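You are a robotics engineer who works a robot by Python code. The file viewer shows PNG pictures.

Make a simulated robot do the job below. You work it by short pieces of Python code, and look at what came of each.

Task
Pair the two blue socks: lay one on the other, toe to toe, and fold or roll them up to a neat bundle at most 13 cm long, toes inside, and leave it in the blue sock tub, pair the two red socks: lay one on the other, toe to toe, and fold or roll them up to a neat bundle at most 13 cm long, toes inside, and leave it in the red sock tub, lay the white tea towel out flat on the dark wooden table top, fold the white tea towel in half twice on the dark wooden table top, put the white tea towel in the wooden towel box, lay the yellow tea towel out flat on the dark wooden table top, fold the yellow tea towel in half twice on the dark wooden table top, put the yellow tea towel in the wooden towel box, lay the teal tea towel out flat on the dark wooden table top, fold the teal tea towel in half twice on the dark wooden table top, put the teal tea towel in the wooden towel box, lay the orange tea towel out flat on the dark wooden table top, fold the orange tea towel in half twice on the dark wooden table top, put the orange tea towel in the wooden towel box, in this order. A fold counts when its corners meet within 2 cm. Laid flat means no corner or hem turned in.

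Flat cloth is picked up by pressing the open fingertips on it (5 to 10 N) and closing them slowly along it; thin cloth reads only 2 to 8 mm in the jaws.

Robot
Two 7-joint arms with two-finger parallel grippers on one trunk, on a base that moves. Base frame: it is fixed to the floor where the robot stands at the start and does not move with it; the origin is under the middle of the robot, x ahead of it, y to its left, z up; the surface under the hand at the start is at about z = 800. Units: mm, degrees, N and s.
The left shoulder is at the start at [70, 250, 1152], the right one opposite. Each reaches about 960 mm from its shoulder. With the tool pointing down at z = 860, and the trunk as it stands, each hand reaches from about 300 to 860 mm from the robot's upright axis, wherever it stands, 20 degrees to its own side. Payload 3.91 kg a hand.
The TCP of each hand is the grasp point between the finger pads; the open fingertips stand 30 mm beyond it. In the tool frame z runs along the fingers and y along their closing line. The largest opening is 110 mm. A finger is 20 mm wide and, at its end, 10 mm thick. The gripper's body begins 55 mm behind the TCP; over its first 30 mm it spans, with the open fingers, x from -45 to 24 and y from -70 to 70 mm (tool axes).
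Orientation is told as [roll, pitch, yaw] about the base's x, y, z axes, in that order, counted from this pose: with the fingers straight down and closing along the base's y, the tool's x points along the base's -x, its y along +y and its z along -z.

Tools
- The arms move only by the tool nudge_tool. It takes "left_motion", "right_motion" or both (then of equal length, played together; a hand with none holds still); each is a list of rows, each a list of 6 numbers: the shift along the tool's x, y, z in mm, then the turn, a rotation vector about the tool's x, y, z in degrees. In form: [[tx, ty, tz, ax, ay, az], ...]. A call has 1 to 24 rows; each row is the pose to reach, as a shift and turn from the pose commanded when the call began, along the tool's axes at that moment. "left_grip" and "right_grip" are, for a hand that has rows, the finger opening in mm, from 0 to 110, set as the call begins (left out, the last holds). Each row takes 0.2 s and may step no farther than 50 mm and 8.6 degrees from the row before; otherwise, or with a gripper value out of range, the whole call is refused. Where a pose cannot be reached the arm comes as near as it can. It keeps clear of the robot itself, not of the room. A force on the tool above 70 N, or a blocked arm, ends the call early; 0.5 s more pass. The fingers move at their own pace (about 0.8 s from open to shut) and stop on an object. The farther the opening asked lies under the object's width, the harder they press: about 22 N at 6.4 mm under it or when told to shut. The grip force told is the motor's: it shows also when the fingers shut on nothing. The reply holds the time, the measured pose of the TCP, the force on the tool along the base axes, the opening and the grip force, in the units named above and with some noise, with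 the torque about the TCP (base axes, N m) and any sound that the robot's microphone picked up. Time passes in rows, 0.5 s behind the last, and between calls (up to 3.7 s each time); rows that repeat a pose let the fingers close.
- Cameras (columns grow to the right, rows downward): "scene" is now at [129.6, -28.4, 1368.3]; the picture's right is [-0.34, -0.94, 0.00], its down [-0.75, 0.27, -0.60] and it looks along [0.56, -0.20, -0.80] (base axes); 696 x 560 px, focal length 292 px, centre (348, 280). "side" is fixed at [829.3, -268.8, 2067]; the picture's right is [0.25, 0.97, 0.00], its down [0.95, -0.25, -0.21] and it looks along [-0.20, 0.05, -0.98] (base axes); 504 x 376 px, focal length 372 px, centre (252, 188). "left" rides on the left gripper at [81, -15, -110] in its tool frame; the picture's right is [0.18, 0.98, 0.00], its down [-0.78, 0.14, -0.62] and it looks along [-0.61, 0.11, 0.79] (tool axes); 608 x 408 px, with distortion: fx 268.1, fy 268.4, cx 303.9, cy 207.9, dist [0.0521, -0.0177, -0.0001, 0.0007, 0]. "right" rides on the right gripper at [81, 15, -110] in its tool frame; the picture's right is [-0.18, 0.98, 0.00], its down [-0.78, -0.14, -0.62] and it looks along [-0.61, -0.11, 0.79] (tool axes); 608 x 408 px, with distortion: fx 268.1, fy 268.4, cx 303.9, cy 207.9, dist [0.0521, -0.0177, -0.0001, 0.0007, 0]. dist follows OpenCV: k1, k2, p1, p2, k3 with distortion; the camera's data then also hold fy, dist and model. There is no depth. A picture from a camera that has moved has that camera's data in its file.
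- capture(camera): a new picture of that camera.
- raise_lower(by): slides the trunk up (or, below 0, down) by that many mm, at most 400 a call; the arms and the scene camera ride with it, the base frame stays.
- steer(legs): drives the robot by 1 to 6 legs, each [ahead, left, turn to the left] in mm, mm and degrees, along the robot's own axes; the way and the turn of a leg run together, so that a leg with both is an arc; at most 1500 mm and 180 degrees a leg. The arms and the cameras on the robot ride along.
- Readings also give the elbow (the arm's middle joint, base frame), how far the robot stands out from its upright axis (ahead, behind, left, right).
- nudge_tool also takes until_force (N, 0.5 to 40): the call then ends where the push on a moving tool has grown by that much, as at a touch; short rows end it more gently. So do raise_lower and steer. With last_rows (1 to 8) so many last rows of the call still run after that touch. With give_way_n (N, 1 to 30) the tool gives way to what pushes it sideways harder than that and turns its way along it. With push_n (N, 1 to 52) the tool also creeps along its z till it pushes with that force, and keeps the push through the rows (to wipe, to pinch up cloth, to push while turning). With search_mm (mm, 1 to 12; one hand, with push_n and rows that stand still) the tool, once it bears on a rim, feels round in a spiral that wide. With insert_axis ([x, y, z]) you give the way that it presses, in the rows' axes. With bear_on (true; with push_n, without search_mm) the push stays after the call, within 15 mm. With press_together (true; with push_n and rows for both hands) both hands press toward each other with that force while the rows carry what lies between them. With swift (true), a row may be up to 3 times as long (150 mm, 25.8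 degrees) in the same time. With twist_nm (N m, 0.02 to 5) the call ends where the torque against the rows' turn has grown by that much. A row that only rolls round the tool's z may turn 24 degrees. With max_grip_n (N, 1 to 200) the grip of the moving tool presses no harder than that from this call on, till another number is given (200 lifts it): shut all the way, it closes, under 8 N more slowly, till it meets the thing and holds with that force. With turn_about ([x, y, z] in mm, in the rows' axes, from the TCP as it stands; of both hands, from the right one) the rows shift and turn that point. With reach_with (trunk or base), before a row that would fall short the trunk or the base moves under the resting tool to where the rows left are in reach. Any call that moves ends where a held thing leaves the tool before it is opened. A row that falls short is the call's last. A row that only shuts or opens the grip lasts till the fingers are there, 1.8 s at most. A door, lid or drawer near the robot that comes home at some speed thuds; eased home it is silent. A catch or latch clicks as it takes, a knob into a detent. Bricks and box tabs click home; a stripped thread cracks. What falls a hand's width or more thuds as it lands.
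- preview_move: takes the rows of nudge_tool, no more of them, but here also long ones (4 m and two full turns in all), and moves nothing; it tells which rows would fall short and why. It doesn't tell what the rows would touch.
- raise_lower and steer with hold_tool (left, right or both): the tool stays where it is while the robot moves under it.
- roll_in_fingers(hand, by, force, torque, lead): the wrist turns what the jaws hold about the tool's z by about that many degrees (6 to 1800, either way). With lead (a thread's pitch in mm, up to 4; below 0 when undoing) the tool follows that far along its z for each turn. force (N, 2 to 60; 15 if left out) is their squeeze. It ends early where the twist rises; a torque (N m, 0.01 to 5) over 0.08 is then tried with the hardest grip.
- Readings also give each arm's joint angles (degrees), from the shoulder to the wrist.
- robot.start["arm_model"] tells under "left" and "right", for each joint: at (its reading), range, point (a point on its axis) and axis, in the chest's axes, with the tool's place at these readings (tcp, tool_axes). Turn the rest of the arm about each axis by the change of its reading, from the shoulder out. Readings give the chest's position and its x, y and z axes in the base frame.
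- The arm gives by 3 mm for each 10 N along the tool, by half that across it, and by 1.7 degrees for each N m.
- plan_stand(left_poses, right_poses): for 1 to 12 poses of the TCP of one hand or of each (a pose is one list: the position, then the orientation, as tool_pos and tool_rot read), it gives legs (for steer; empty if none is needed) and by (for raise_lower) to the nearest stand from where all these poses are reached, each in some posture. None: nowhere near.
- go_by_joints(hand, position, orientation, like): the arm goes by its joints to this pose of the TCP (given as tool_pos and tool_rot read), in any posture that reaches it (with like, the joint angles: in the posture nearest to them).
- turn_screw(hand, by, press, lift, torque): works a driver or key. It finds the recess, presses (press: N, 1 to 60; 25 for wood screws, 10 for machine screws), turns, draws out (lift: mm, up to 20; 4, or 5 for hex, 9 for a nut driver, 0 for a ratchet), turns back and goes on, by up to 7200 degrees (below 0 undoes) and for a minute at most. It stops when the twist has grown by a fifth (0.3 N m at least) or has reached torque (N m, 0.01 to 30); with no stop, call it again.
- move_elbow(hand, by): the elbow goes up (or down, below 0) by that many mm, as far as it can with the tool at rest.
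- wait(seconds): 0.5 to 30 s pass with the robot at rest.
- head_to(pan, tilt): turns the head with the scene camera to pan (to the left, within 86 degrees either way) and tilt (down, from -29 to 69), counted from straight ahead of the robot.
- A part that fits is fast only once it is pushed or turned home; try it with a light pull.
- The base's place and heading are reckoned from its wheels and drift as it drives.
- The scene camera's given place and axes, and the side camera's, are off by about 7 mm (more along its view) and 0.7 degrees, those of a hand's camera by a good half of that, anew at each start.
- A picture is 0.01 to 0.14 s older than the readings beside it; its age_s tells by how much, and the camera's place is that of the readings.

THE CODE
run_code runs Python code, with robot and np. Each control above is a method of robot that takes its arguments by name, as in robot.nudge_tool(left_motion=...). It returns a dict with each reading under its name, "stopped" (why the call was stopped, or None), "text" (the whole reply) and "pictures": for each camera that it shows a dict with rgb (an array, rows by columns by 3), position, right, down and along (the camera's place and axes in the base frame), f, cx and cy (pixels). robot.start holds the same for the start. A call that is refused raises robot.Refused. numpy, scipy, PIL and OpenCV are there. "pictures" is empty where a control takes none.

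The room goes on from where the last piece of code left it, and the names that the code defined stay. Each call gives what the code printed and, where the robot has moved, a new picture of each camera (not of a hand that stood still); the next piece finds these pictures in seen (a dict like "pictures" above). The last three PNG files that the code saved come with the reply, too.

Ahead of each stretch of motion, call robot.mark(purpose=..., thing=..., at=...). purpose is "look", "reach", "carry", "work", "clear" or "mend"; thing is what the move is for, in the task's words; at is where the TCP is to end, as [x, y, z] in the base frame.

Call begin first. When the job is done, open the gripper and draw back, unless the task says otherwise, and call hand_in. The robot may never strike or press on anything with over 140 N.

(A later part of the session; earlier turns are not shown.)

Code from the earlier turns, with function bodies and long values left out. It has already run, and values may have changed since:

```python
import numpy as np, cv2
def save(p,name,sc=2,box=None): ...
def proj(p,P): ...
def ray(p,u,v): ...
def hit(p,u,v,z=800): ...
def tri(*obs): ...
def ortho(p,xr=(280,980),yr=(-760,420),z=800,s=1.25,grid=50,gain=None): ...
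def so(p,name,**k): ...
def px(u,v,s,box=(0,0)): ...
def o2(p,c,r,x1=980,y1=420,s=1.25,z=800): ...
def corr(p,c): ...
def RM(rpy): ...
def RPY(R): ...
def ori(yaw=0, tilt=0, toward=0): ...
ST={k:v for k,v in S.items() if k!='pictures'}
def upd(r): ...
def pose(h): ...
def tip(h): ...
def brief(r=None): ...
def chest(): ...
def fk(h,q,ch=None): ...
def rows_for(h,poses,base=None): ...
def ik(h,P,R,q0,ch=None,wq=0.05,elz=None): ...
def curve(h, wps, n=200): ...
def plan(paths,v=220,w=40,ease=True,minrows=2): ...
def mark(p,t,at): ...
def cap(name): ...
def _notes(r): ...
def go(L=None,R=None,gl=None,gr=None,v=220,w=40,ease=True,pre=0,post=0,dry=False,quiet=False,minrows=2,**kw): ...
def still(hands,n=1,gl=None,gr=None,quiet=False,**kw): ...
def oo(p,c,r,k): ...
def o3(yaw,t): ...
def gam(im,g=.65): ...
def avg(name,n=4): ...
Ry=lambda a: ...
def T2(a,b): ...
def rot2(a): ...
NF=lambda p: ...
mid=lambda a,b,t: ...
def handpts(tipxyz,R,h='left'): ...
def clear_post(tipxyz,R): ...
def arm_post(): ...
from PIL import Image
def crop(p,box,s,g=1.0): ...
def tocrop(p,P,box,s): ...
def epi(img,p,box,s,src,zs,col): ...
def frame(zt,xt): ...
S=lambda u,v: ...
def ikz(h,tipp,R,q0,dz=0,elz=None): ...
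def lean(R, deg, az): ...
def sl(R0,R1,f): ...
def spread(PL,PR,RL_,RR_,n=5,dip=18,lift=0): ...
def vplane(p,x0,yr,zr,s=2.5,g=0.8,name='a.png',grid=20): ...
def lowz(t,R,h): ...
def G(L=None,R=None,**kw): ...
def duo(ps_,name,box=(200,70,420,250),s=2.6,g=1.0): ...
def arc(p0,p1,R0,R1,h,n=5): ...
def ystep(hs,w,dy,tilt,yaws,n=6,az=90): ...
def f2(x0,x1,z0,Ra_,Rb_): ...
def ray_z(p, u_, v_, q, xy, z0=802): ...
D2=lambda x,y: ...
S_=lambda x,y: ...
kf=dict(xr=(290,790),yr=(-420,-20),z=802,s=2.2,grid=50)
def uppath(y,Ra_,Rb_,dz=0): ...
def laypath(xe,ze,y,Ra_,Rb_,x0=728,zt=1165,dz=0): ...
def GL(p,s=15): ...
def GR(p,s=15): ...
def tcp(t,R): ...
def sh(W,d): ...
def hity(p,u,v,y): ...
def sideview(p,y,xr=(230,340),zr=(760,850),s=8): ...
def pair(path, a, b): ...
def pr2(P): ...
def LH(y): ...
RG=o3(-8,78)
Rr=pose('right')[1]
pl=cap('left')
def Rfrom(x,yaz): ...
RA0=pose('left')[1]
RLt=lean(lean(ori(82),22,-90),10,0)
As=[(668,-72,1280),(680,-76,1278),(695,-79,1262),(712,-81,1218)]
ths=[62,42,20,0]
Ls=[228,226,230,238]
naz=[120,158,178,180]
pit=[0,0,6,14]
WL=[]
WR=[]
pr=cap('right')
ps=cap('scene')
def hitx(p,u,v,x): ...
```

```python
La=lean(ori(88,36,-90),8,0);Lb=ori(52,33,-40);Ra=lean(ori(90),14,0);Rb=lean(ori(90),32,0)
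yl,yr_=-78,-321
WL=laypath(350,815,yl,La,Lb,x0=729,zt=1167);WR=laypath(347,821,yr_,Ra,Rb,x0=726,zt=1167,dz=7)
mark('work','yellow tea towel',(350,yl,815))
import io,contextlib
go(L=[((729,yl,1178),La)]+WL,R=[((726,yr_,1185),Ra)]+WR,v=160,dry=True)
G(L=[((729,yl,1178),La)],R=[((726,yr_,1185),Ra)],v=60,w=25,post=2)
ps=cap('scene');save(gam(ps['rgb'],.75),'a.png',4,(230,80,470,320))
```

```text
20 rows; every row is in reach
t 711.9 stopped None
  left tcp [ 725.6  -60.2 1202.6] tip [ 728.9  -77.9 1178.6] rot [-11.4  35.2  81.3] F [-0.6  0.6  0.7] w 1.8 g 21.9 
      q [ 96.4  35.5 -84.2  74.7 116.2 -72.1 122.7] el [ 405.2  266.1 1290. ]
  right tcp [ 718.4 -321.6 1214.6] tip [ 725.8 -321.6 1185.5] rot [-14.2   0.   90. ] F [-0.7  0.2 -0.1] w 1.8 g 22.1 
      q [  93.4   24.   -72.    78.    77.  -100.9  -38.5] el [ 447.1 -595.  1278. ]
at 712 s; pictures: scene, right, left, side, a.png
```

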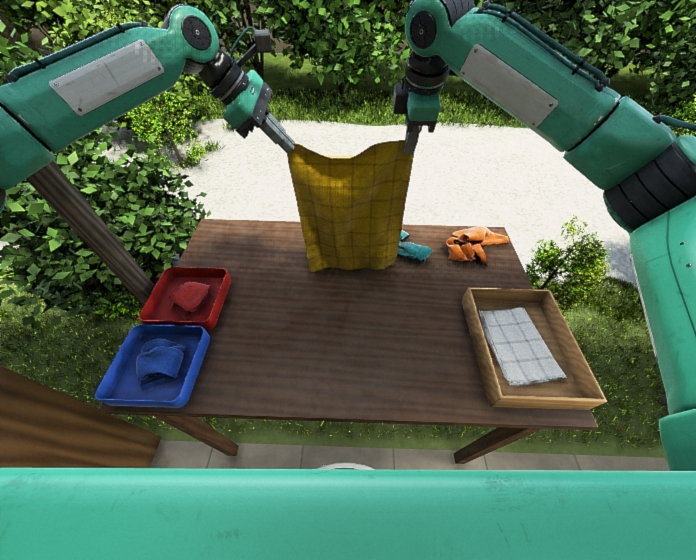

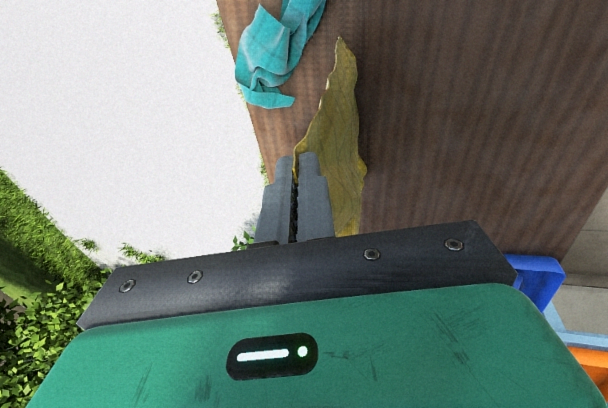

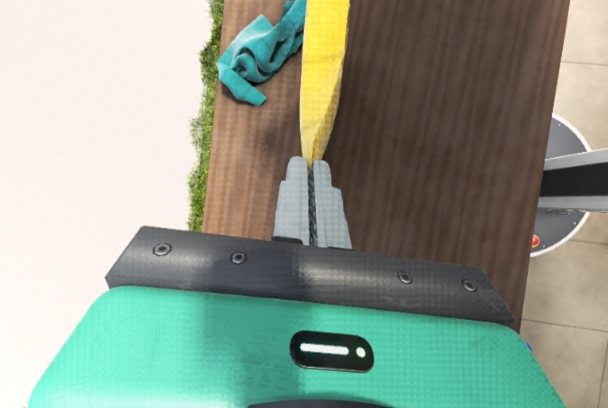

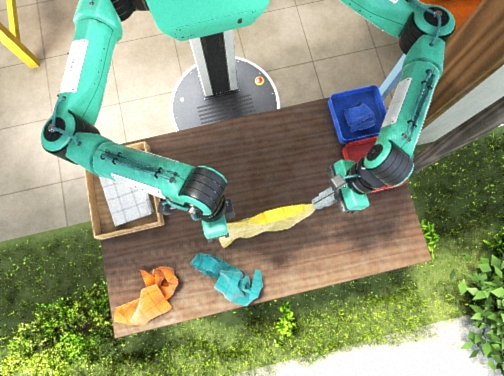

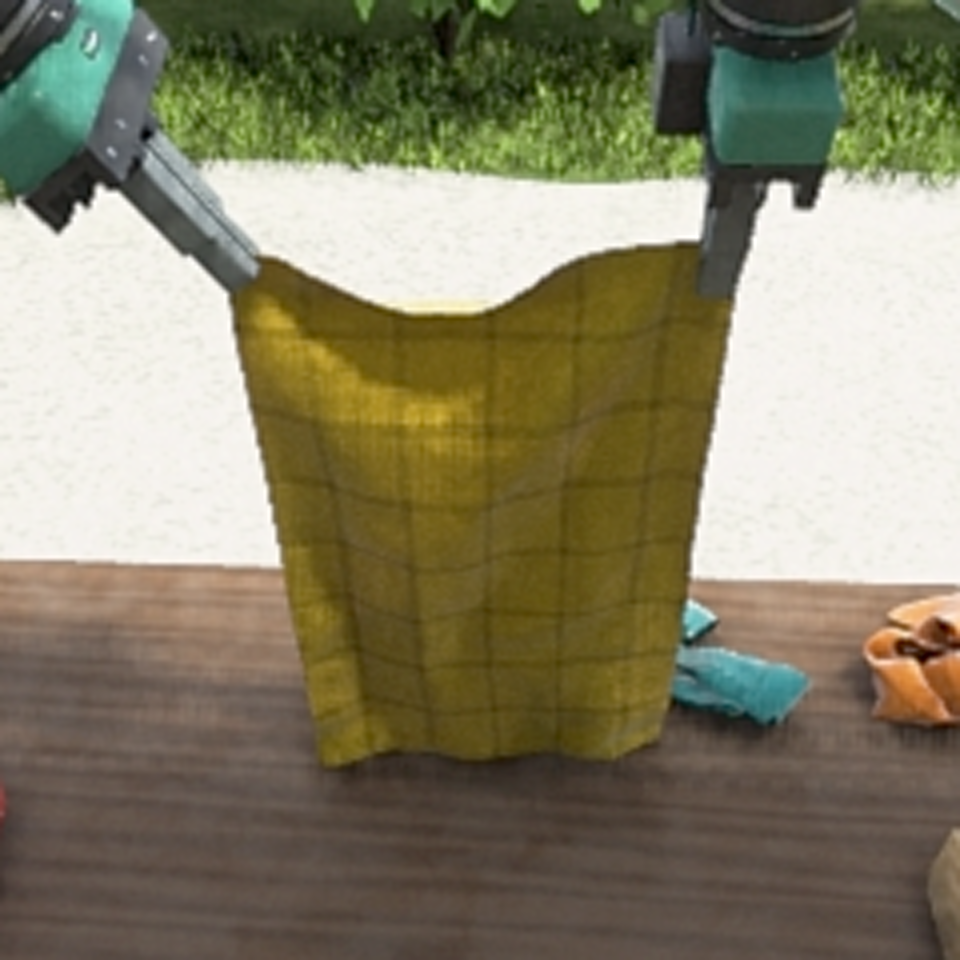

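```python
yl,yr_=-75.5,-324
WL=laypath(350,815,yl,La,Lb,x0=729,zt=1167);WR=laypath(347,821,yr_,Ra,Rb,x0=726,zt=1167,dz=7)
G(L=WL,R=WR,v=160)
ps=avg('scene');pl=avg('left');pr=avg('right')
so(ps,'a.png',**kf);save(pl,'b.png',2);save(pr,'c.png',2)
```

```text
t 716.8 stopped None
  left tcp [337.7 -65.8 841. ] tip [350.1 -76.4 815.8] rot [-32.9   1.3  51.6] F [-0.2  0.3  0.6] w 1.8 g 21.9 
      q [  51.    53.8 -105.9  138.1    8.7  -61.   155.3] el [ 262.   361.  1087.9]
  right tcp [ 329.5 -323.3  847.1] tip [ 345.3 -323.5  821.6] rot [-31.8   0.3  89.8] F [-0.4  0.3  0.4] w 1.8 g 21.9 
      q [  51.4   37.2 -109.2  138.2    7.5  -97.9   16.6] el [ 329.1 -677.1 1039.8]
at 717 s; pictures: scene, right, left, side, a.png, b.png, c.png
```

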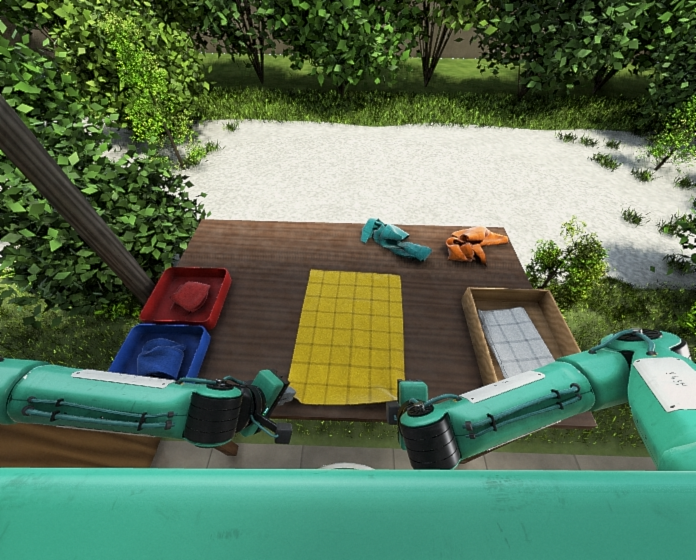

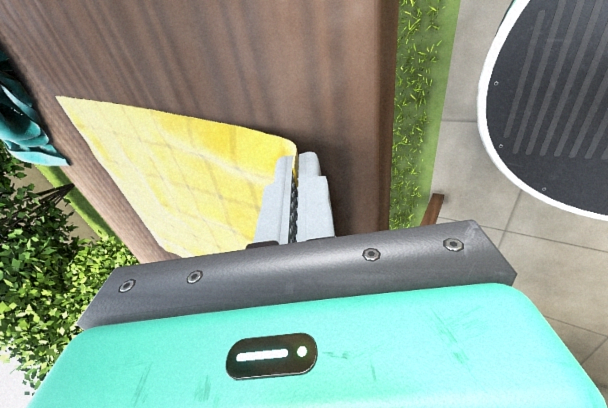

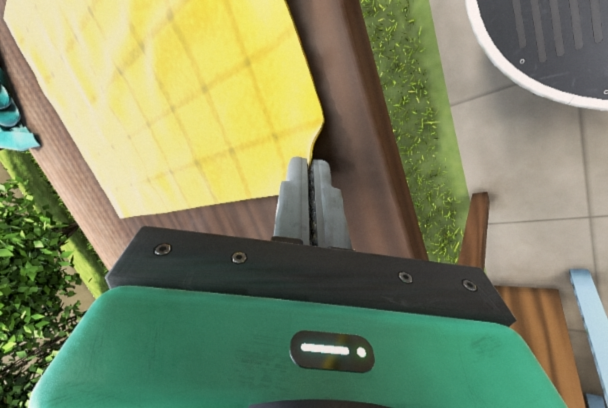

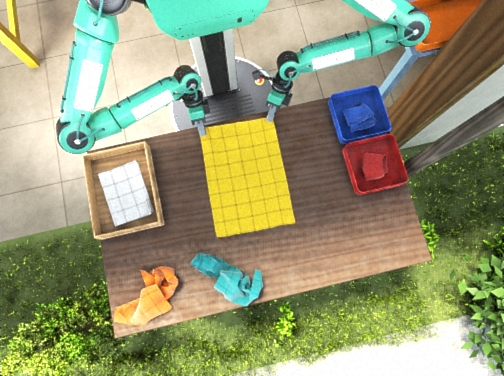

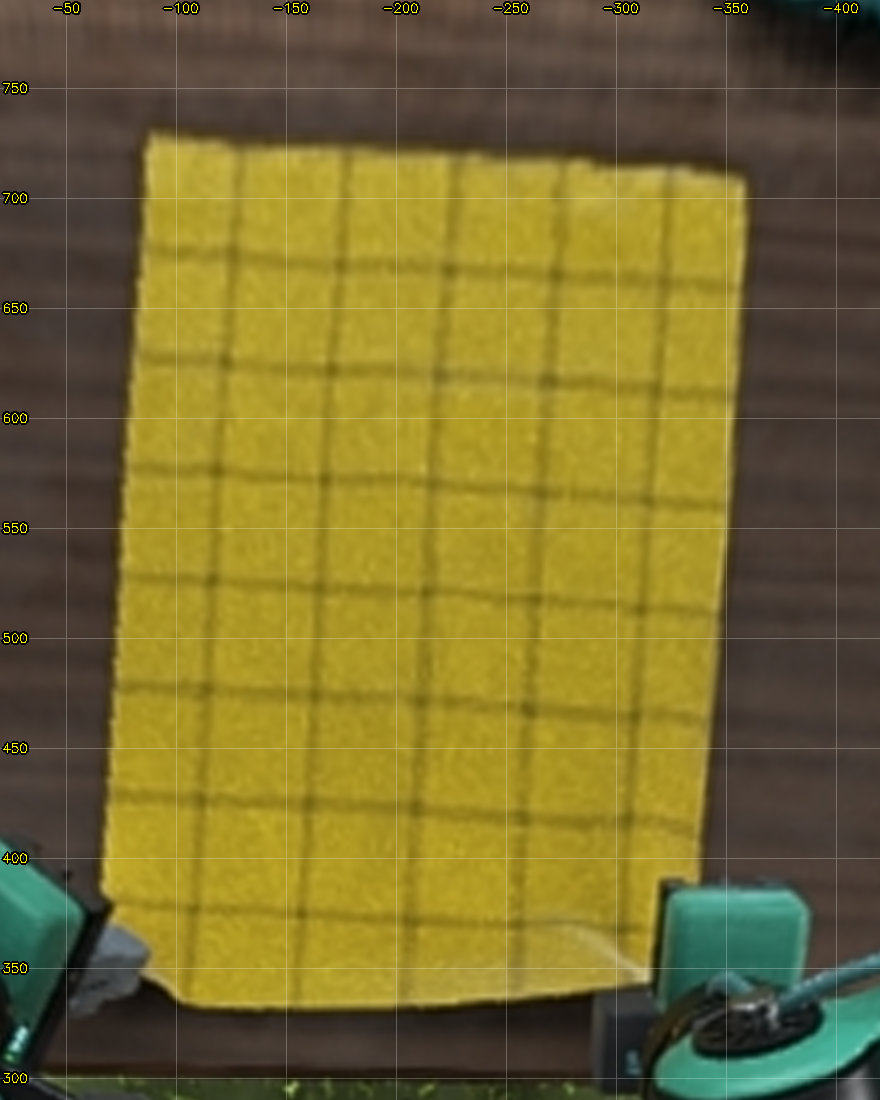

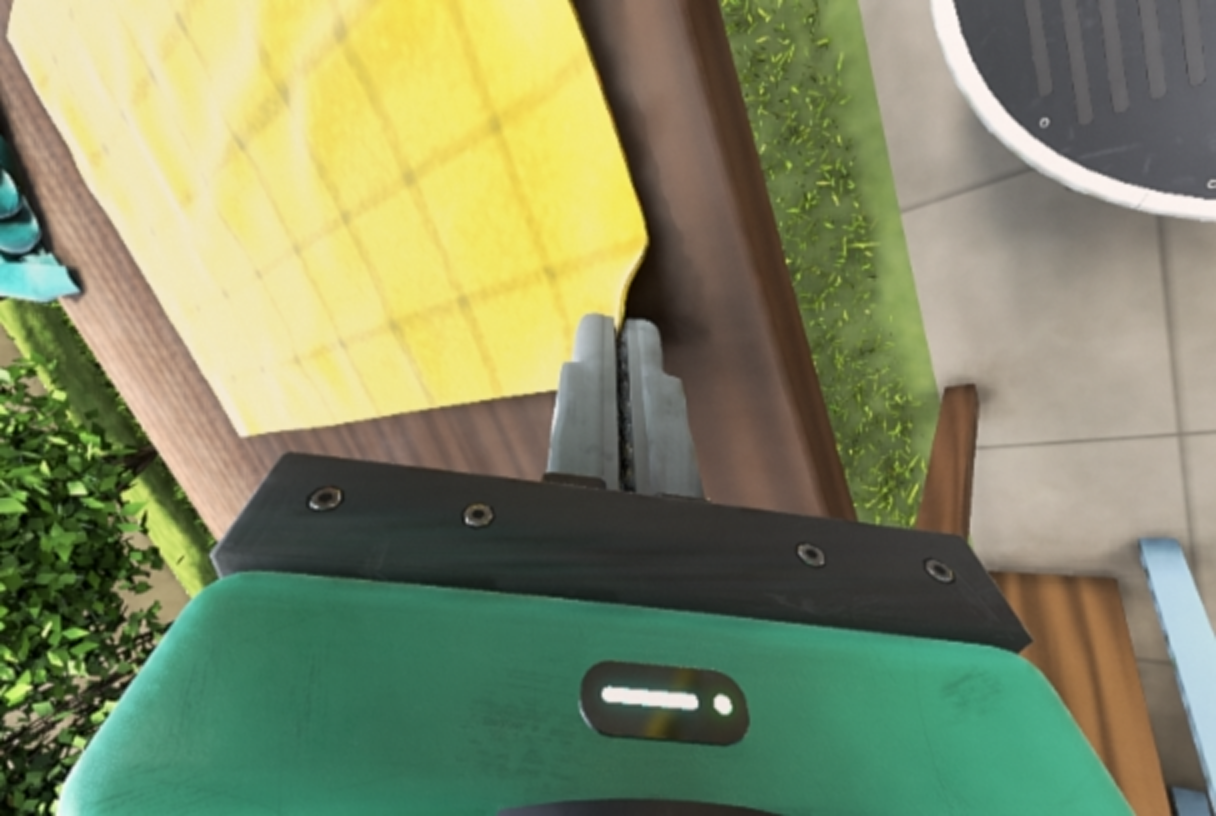

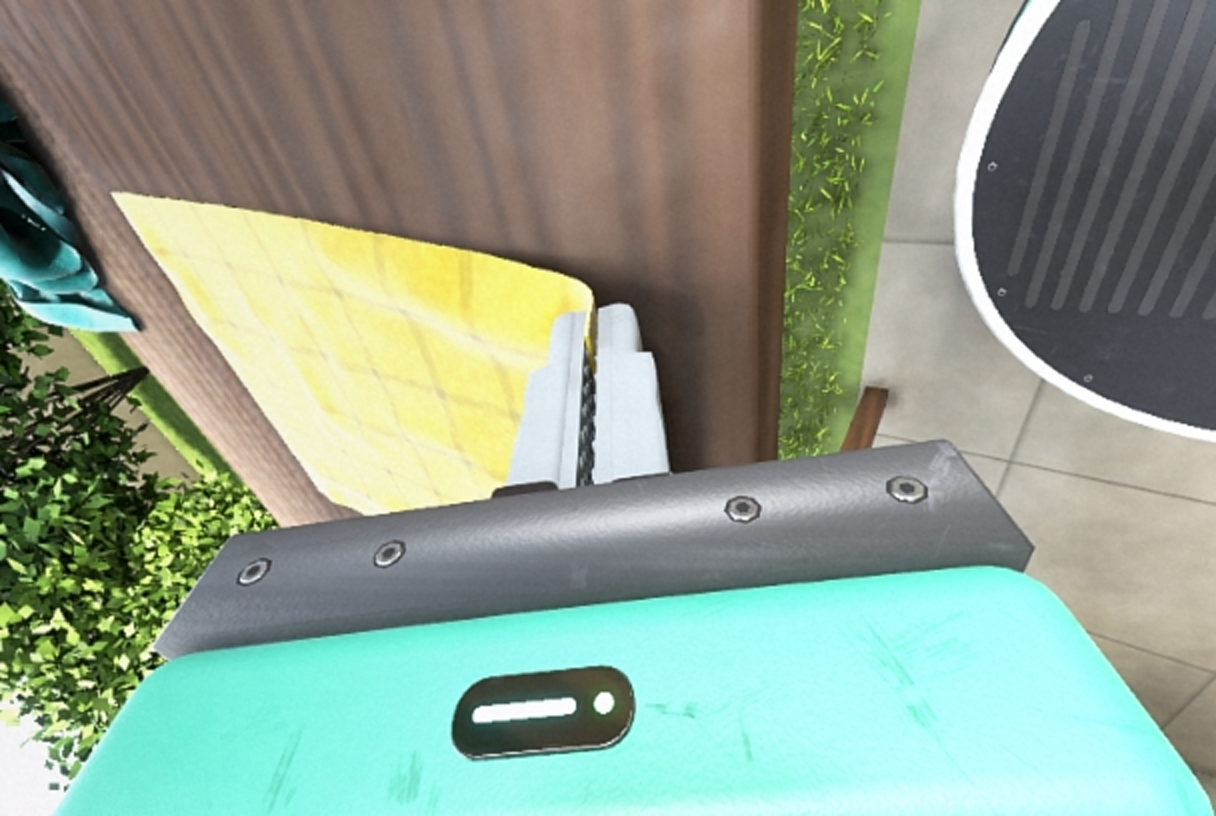

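```python
mark('clear','yellow tea towel',(350,-80,880))
WL=[((346,-73,816),ori(52,25,-40)),((335,-63,816),ori(52,10,-40)),((329,-58,822),ori(50,2,-40)),((350,-62,875),ori(35))]
WR=[((340,-324,822),lean(ori(90),24,0)),((326,-325,822),lean(ori(90),9,0)),((318,-326,828),lean(ori(90),2,0)),((345,-330,880),ori(82))]
G(L=WL,R=WR,gl=26,gr=26,v=90,w=35,pre=1)
ps=avg('scene');pl=avg('left');pr=avg('right')
so(ps,'a.png',**kf);Image.fromarray(np.hstack([crop(pl,(150,20,430,240),2.5,1.2),crop(pr,(170,20,450,240),2.5,1.2)])).save('b.png')
```

```text
t 719.6 stopped None
  left tcp [349.4 -62.6 905.2] tip [349.5 -62.5 875.2] rot [ 0.  -0.2 35.1] F [0.  0.1 0.1] w 26.0 g 0.1 
      q [  72.2   41.9 -102.3  134.8   62.9  -83.   130.9] el [ 364.1  303.  1152.1]
  right tcp [ 345.3 -331.   910.3] tip [ 345.2 -330.9  880.3] rot [ 0.2 -0.1 82.1] F [-0.6  0.4 -0.2] w 26.0 g 0.0 
      q [ 60.8  41.9 -89.9 135.5  60.9 -91.6  11.4] el [ 347.  -702.1 1100. ]
at 720 s; pictures: scene, right, left, side, a.png, b.png
```

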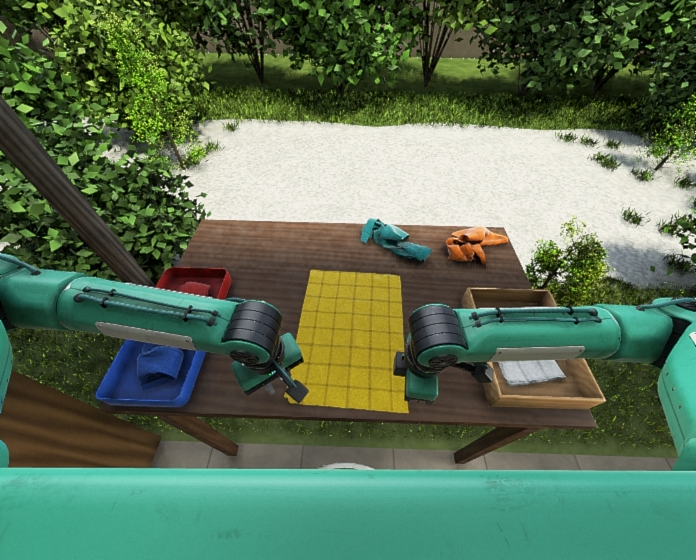

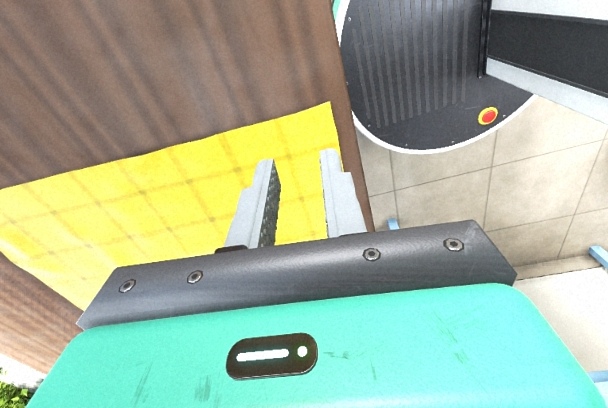

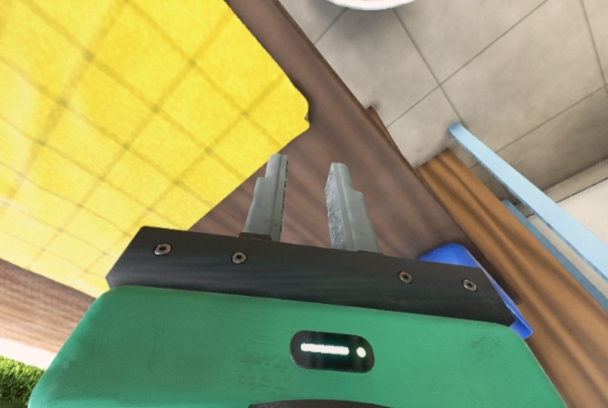

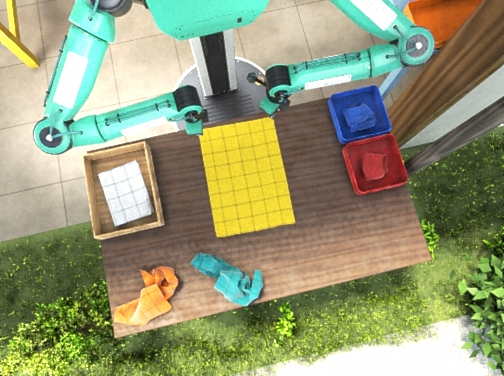

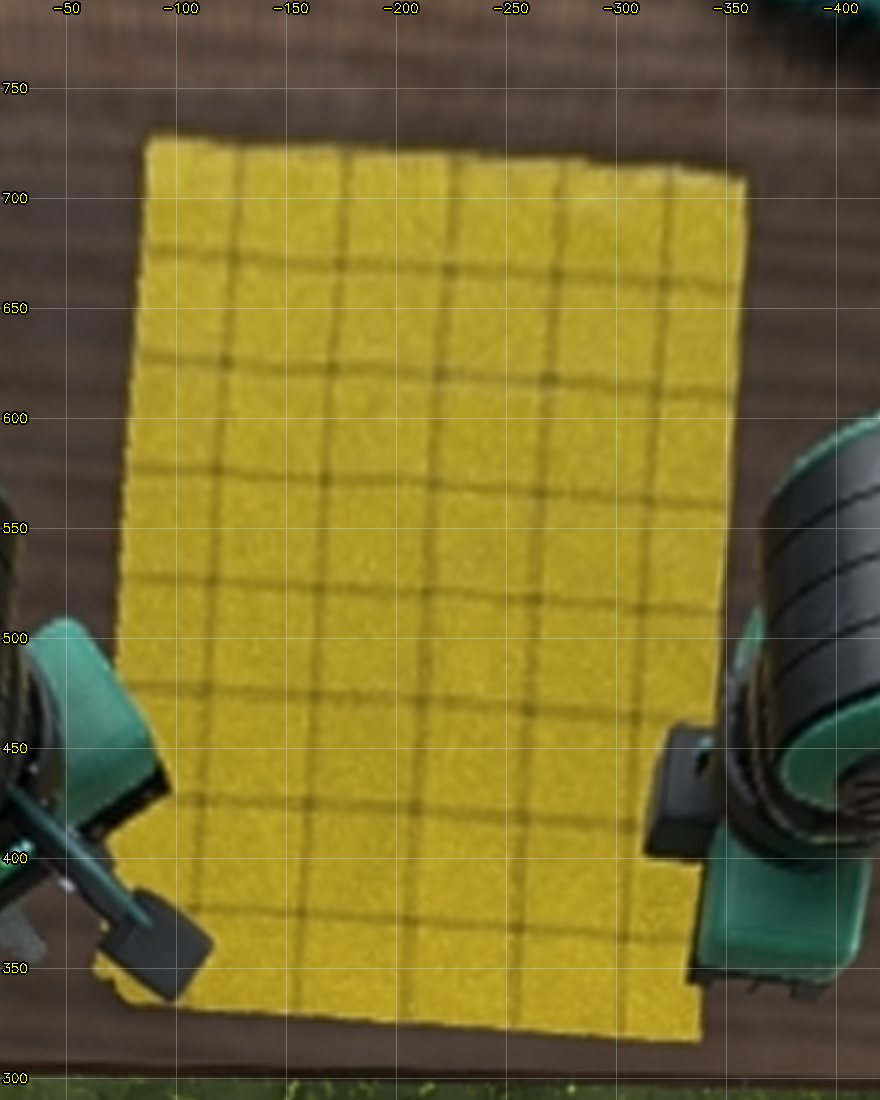

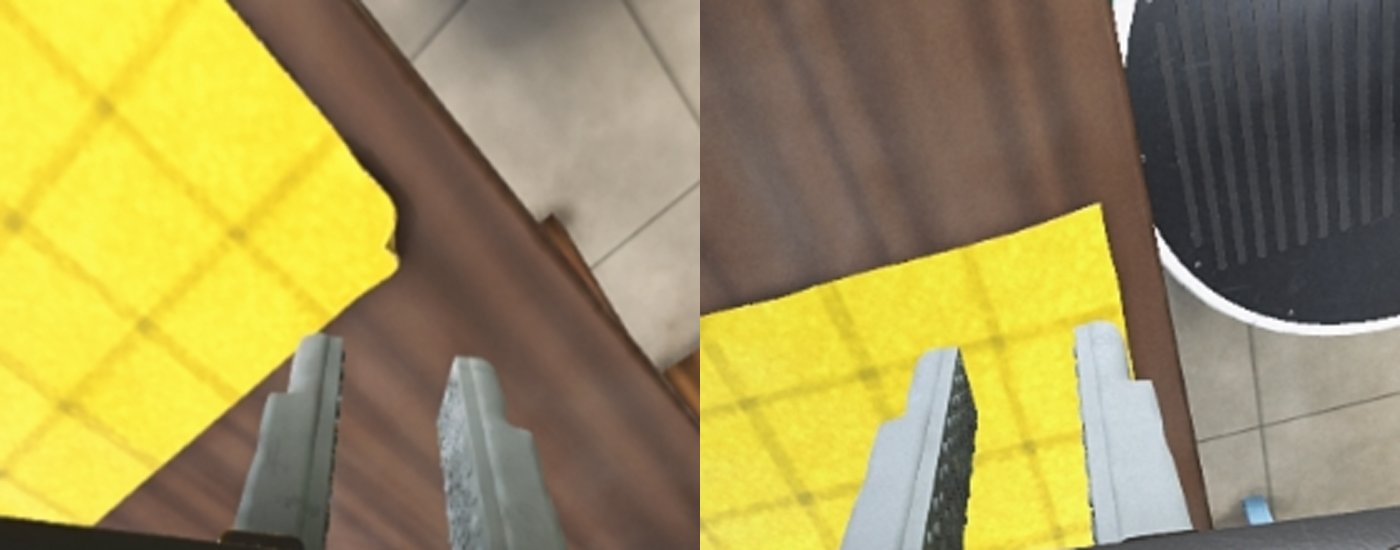

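```python
Image.fromarray(np.hstack([crop(pl,(280,85,330,145),12,2.0),crop(ps,(275,380,315,420),18,1.0)])).save('a.png')
so(pl,'b.png',xr=(310,390),yr=(-120,-40),z=799,s=10,grid=10,gain=2.0)
```

```text
at 720 s; pictures: a.png, b.png
```

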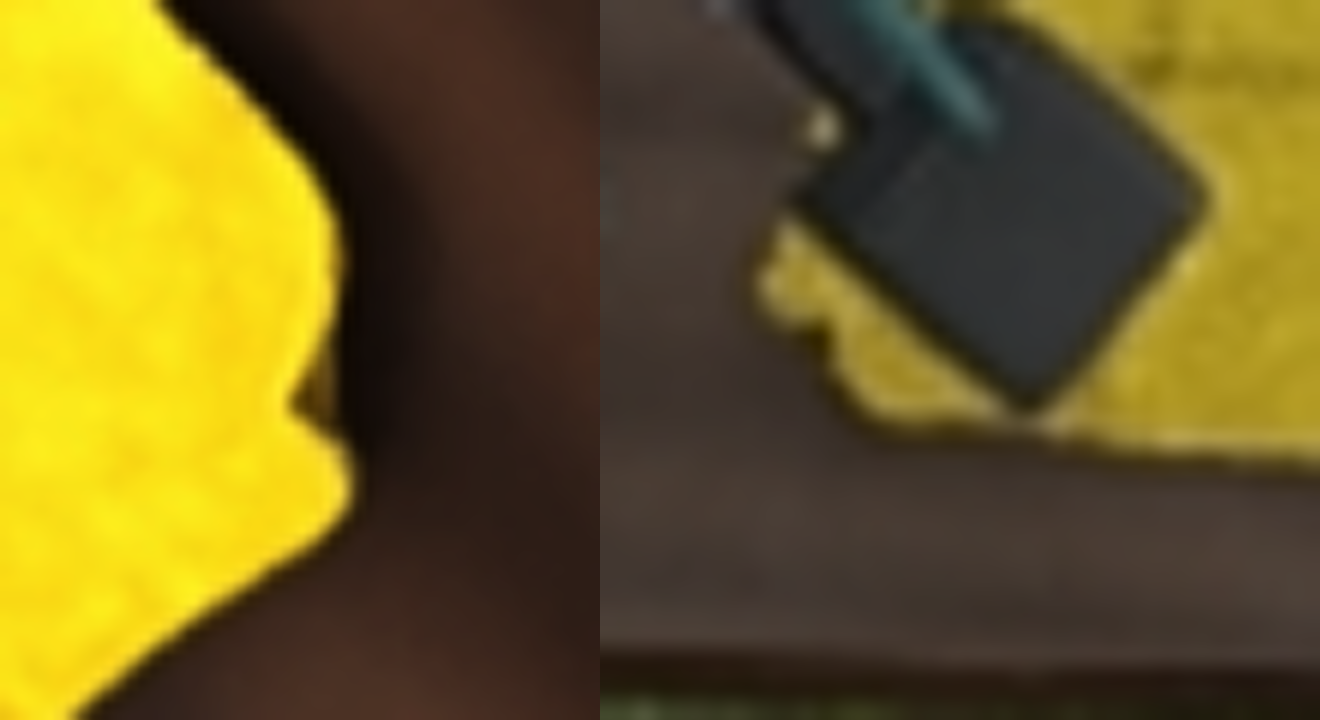

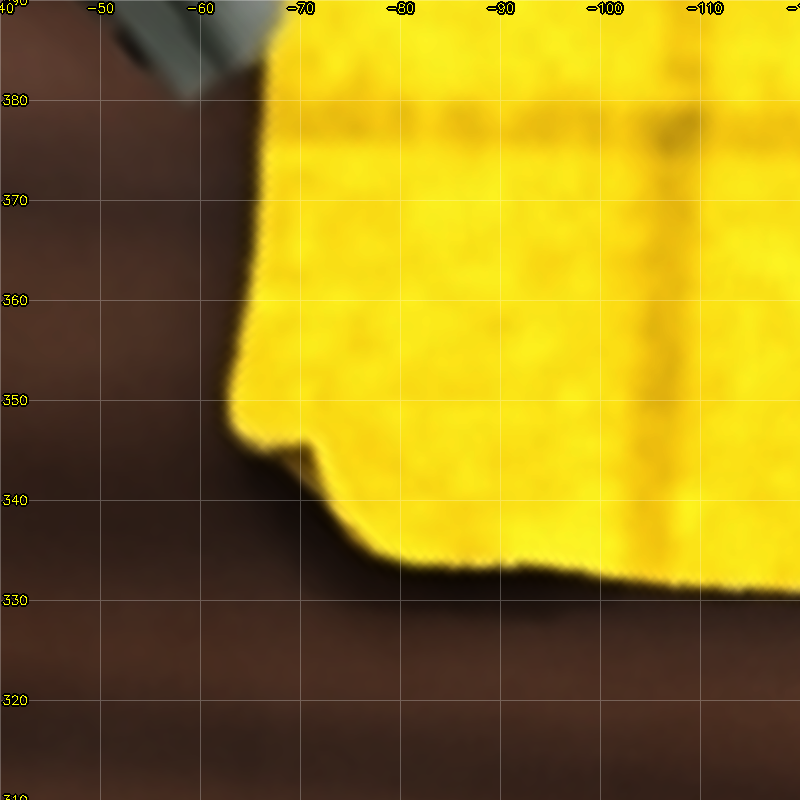

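```python
Lk=ori(43)
mark('work','yellow tea towel',(339,-71,800))
G(L=[((359,-88,830),Lk),((360,-92,804),Lk),((352,-84,801.5),Lk),((338,-70,801),Lk)],gl=3,v=80,quiet=True)
still(['left'],2,push_n=3,quiet=True);print(tip('left'),ST['left_wrist_force'])
G(L=[((338,-70,815),Lk),((356,-68,868),ori(30))],gl=32,v=110)
ps=avg('scene');pl=avg('left')
so(pl,'b.png',xr=(310,390),yr=(-120,-40),z=799,s=10,grid=10,gain=2.0)
```

```text
[337.5 -70.3 800.4] [0.1, 0.2, 2.0]
t 723.8 stopped None
  left tcp [355.7 -67.9 897.3] tip [355.8 -68.  867.3] rot [-0.3  0.  30.1] F [0.2 0.1 0.3] w 32.0 g 0.0 
      q [  72.3   41.  -103.1  133.2   62.7  -81.6  125.4] el [ 368.   298.1 1149.9]
  right tcp [ 345.4 -331.2  910.5] tip [ 345.3 -331.1  880.5] rot [ 0.2 -0.1 82.2] F [-0.4  0.5 -0.5] w 26.0 g 0.1 
      q [ 60.9  41.9 -89.9 135.6  61.  -91.7  11.4] el [ 347.8 -702.  1099. ]
at 724 s; pictures: scene, left, side, b.png
```

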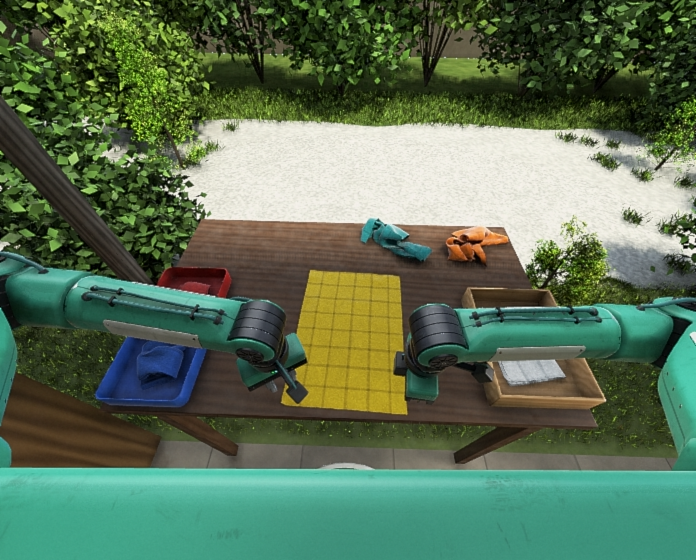

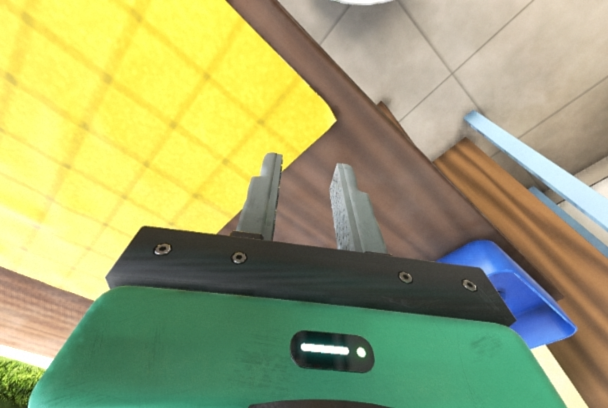

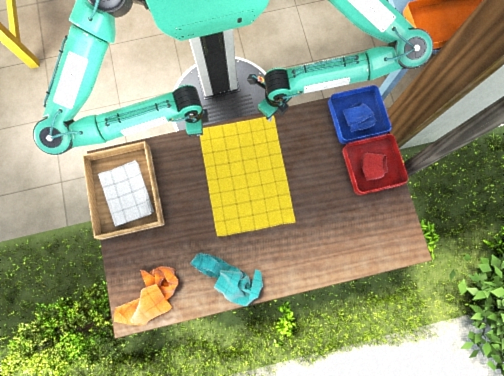

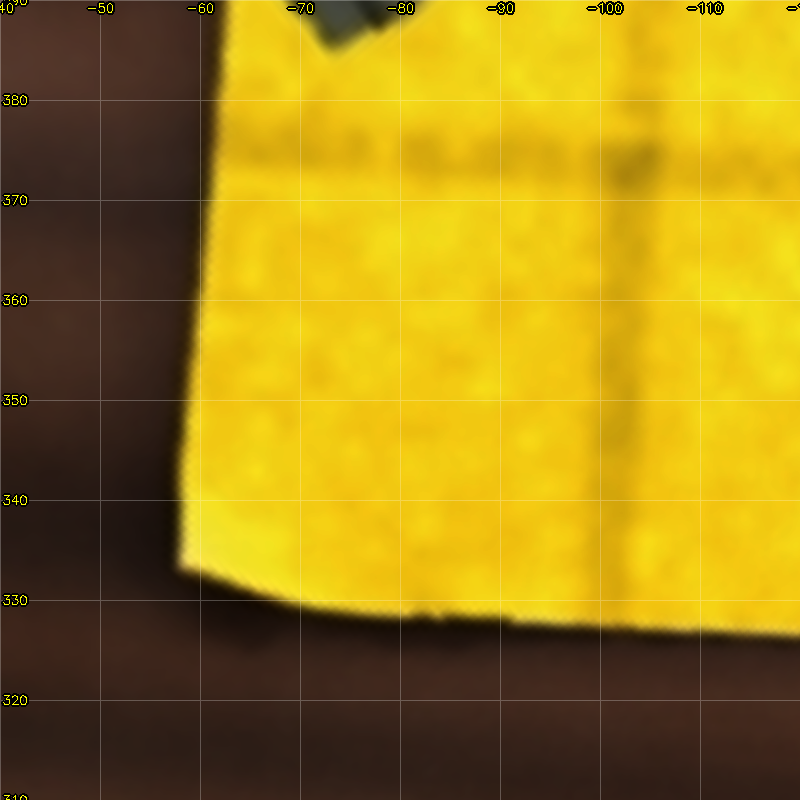

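```python
L1=ori(-48,2,-138);R1=ori(42,2,132)
mark('reach','yellow tea towel',(717,-92,800))
G(L=[((530,-80,900),ori(-10)),((716,-92,845),L1)],R=[((520,-342,905),ori(62)),((698,-348,851),R1)],gl=32,gr=32,v=220,w=45)
ps=avg('scene');pl=avg('left');pr=avg('right')
Image.fromarray(np.hstack([ortho(pl,xr=(670,760),yr=(-130,-50),z=801,s=8,grid=10),ortho(pr,xr=(660,750),yr=(-390,-310),z=809,s=8,grid=10)])).save('a.png')
so(ps,'b.png',**kf)
```

```text
t 726.4 stopped None
  left tcp [717.1 -92.1 874.3] tip [716.2 -92.7 844.3] rot [ -2.    0.3 -48.3] F [-0.3  0.   0.5] w 32.0 g 0.1 
      q [ 77.8  17.  -97.3  60.6  86.8 -75.1  -4.1] el [ 449.8  148.  1167. ]
  right tcp [ 698.4 -349.2  881.8] tip [ 697.8 -348.4  851.8] rot [ 1.9 -0.1 41.8] F [-0.1  0.5 -0.4] w 32.0 g 0.0 
      q [ 67.7  24.5 -78.2  69.8  72.  -84.8   2.4] el [ 421.  -597.9 1113.9]
at 726 s; pictures: scene, right, left, side, a.png, b.png
```

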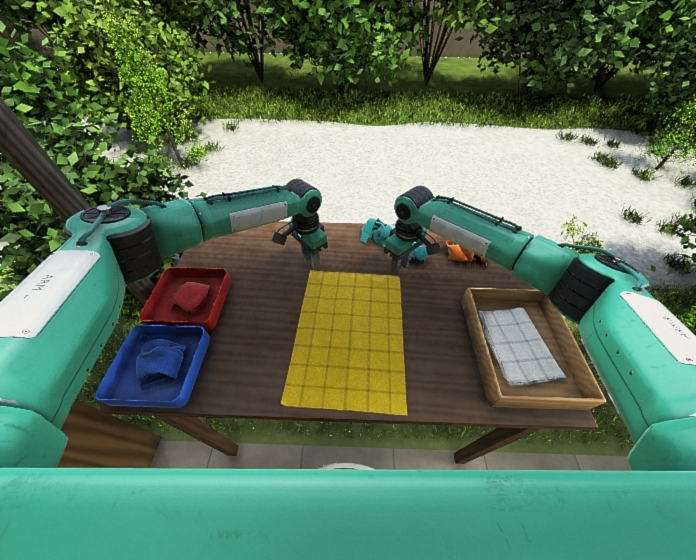

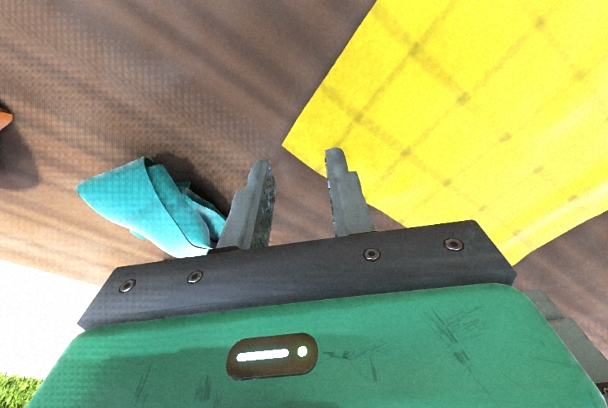

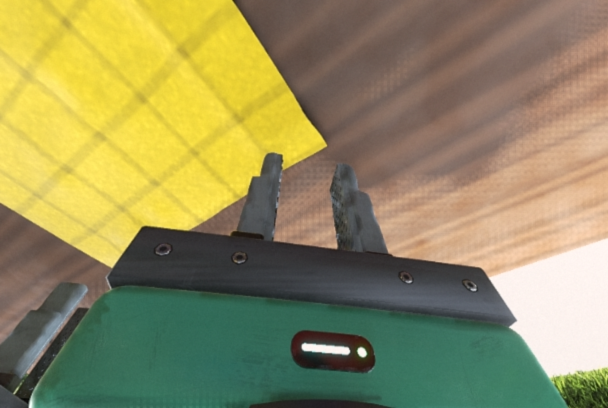

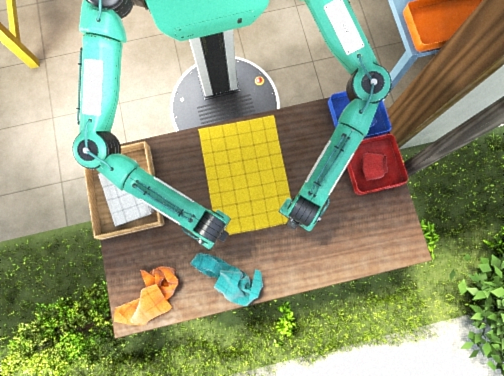

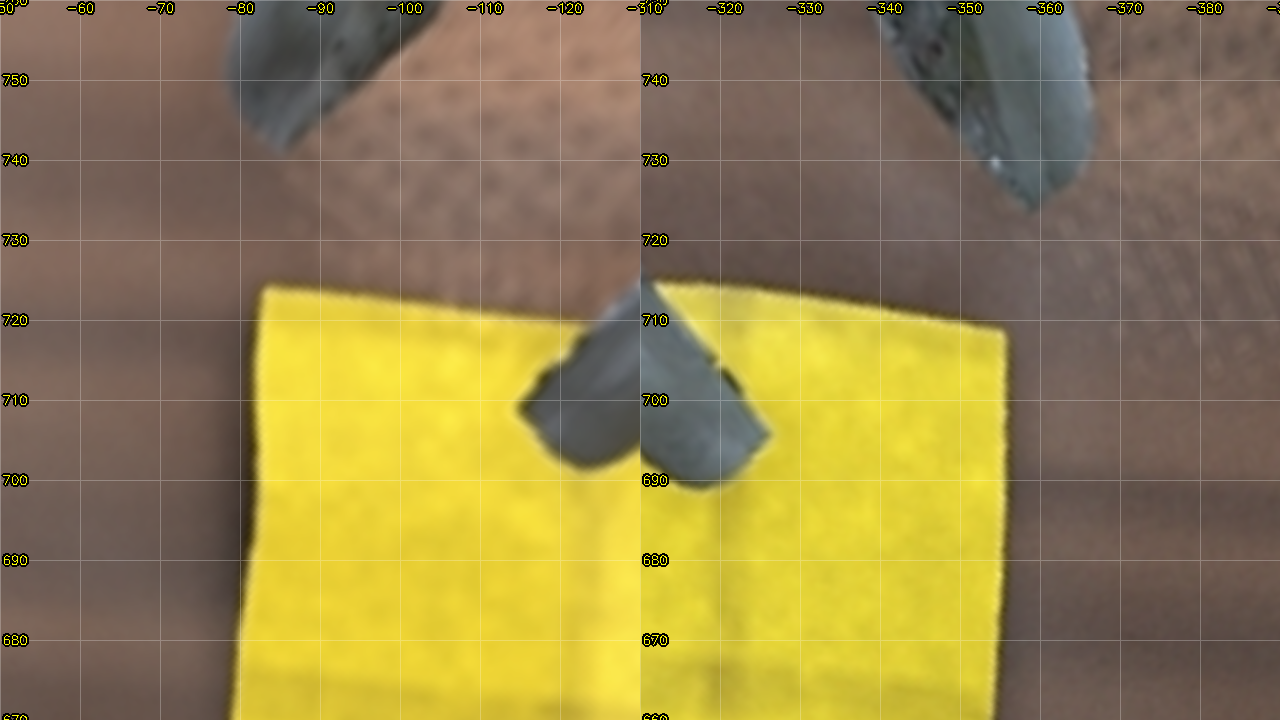

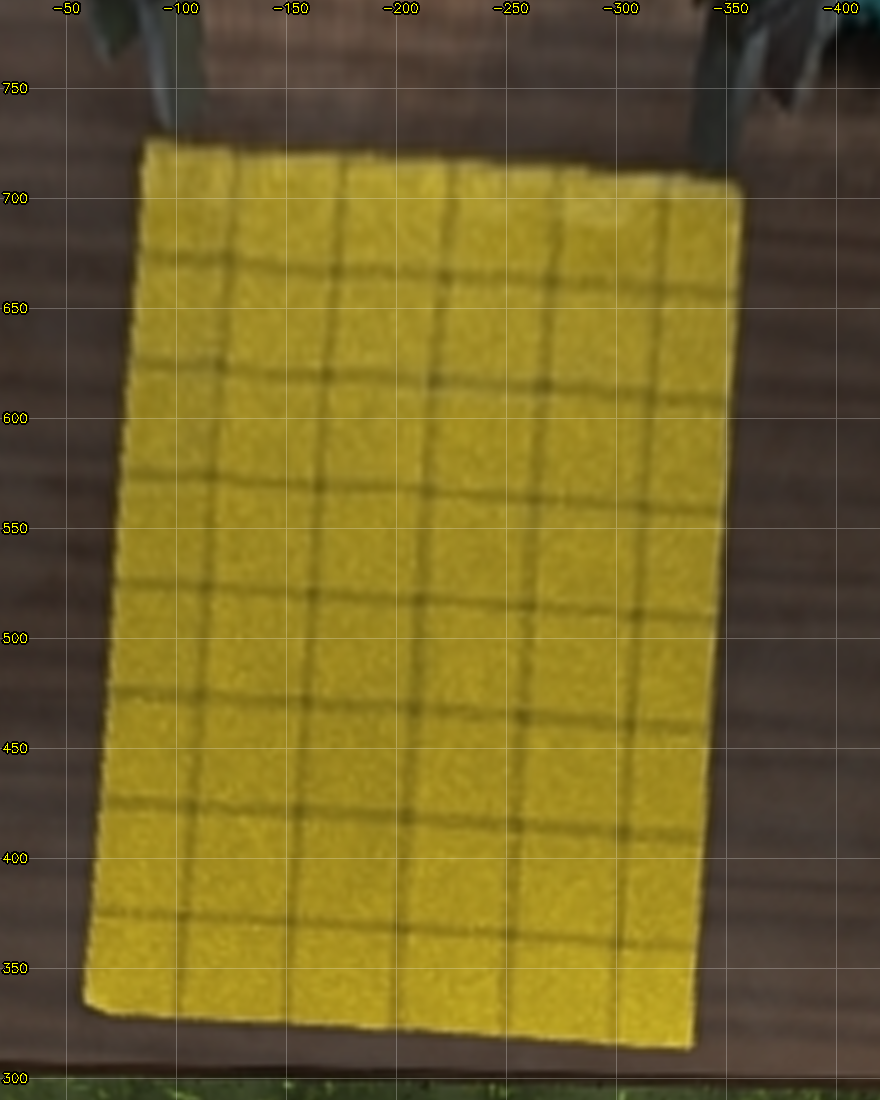

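```python
def uaz(a): return np.array([np.cos(np.radians(a)),np.sin(np.radians(a)),0])
def pinch2(azL=None,azR=None,d=14,n=6):
    hs=[h for h,a in(('left',azL),('right',azR)) if a is not None]
    still(hs,4,push_n=n,quiet=True);print([(tip(h).round(1),ST[h+'_wrist_force']) for h in hs])
    kw={}
    if azL is not None: kw.update(L=[(tip('left')+d*uaz(azL),None)],gl=0)
    if azR is not None: kw.update(R=[(tip('right')+d*uaz(azR),None)],gr=0)
    return go(**kw,v=19,ease=False,push_n=n,max_grip_n=21,post=2)
G(L=[((715.5,-90.7,820),L1),((715.5,-90.7,804),L1)],R=[((700.8,-347,827),R1),((700.8,-347,812),R1)],v=90,quiet=True)
pinch2(-138,132)
pl=avg('left',2);pr=avg('right',2)
Image.fromarray(np.hstack([crop(pl,(230,100,400,240),4,1.2),crop(pr,(220,100,390,240),4,1.2)])).save('a.png')
```

```text
[(array([715.8, -90.3, 799.3]), [-0.5, 0.4, 5.3]), (array([ 701.1, -347.2,  807.5]), [-0.9, -0.2, 7.7])]
t 729.9 stopped None
  left tcp [707.3 -98.6 829.9] tip [706.5 -99.4 799.9] rot [ -2.1  -0.1 -47.6] F [1.5 1.  5.9] w 1.8 g 21.7 
      q [ 74.7  15.6 -99.2  58.7  86.  -71.   -3.3] el [ 447.   139.1 1143.8]
  right tcp [ 692.9 -337.8  838. ] tip [ 692.5 -337.   808. ] rot [ 1.7 -0.4 42.2] F [ 1.7 -0.9  5.5] w 2.6 g 22.1 
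      q [ 64.6  22.4 -79.   67.   69.6 -81.1   1.8] el [ 417.  -583.8 1092.1]
at 730 s; pictures: scene, right, left, side, a.png
```

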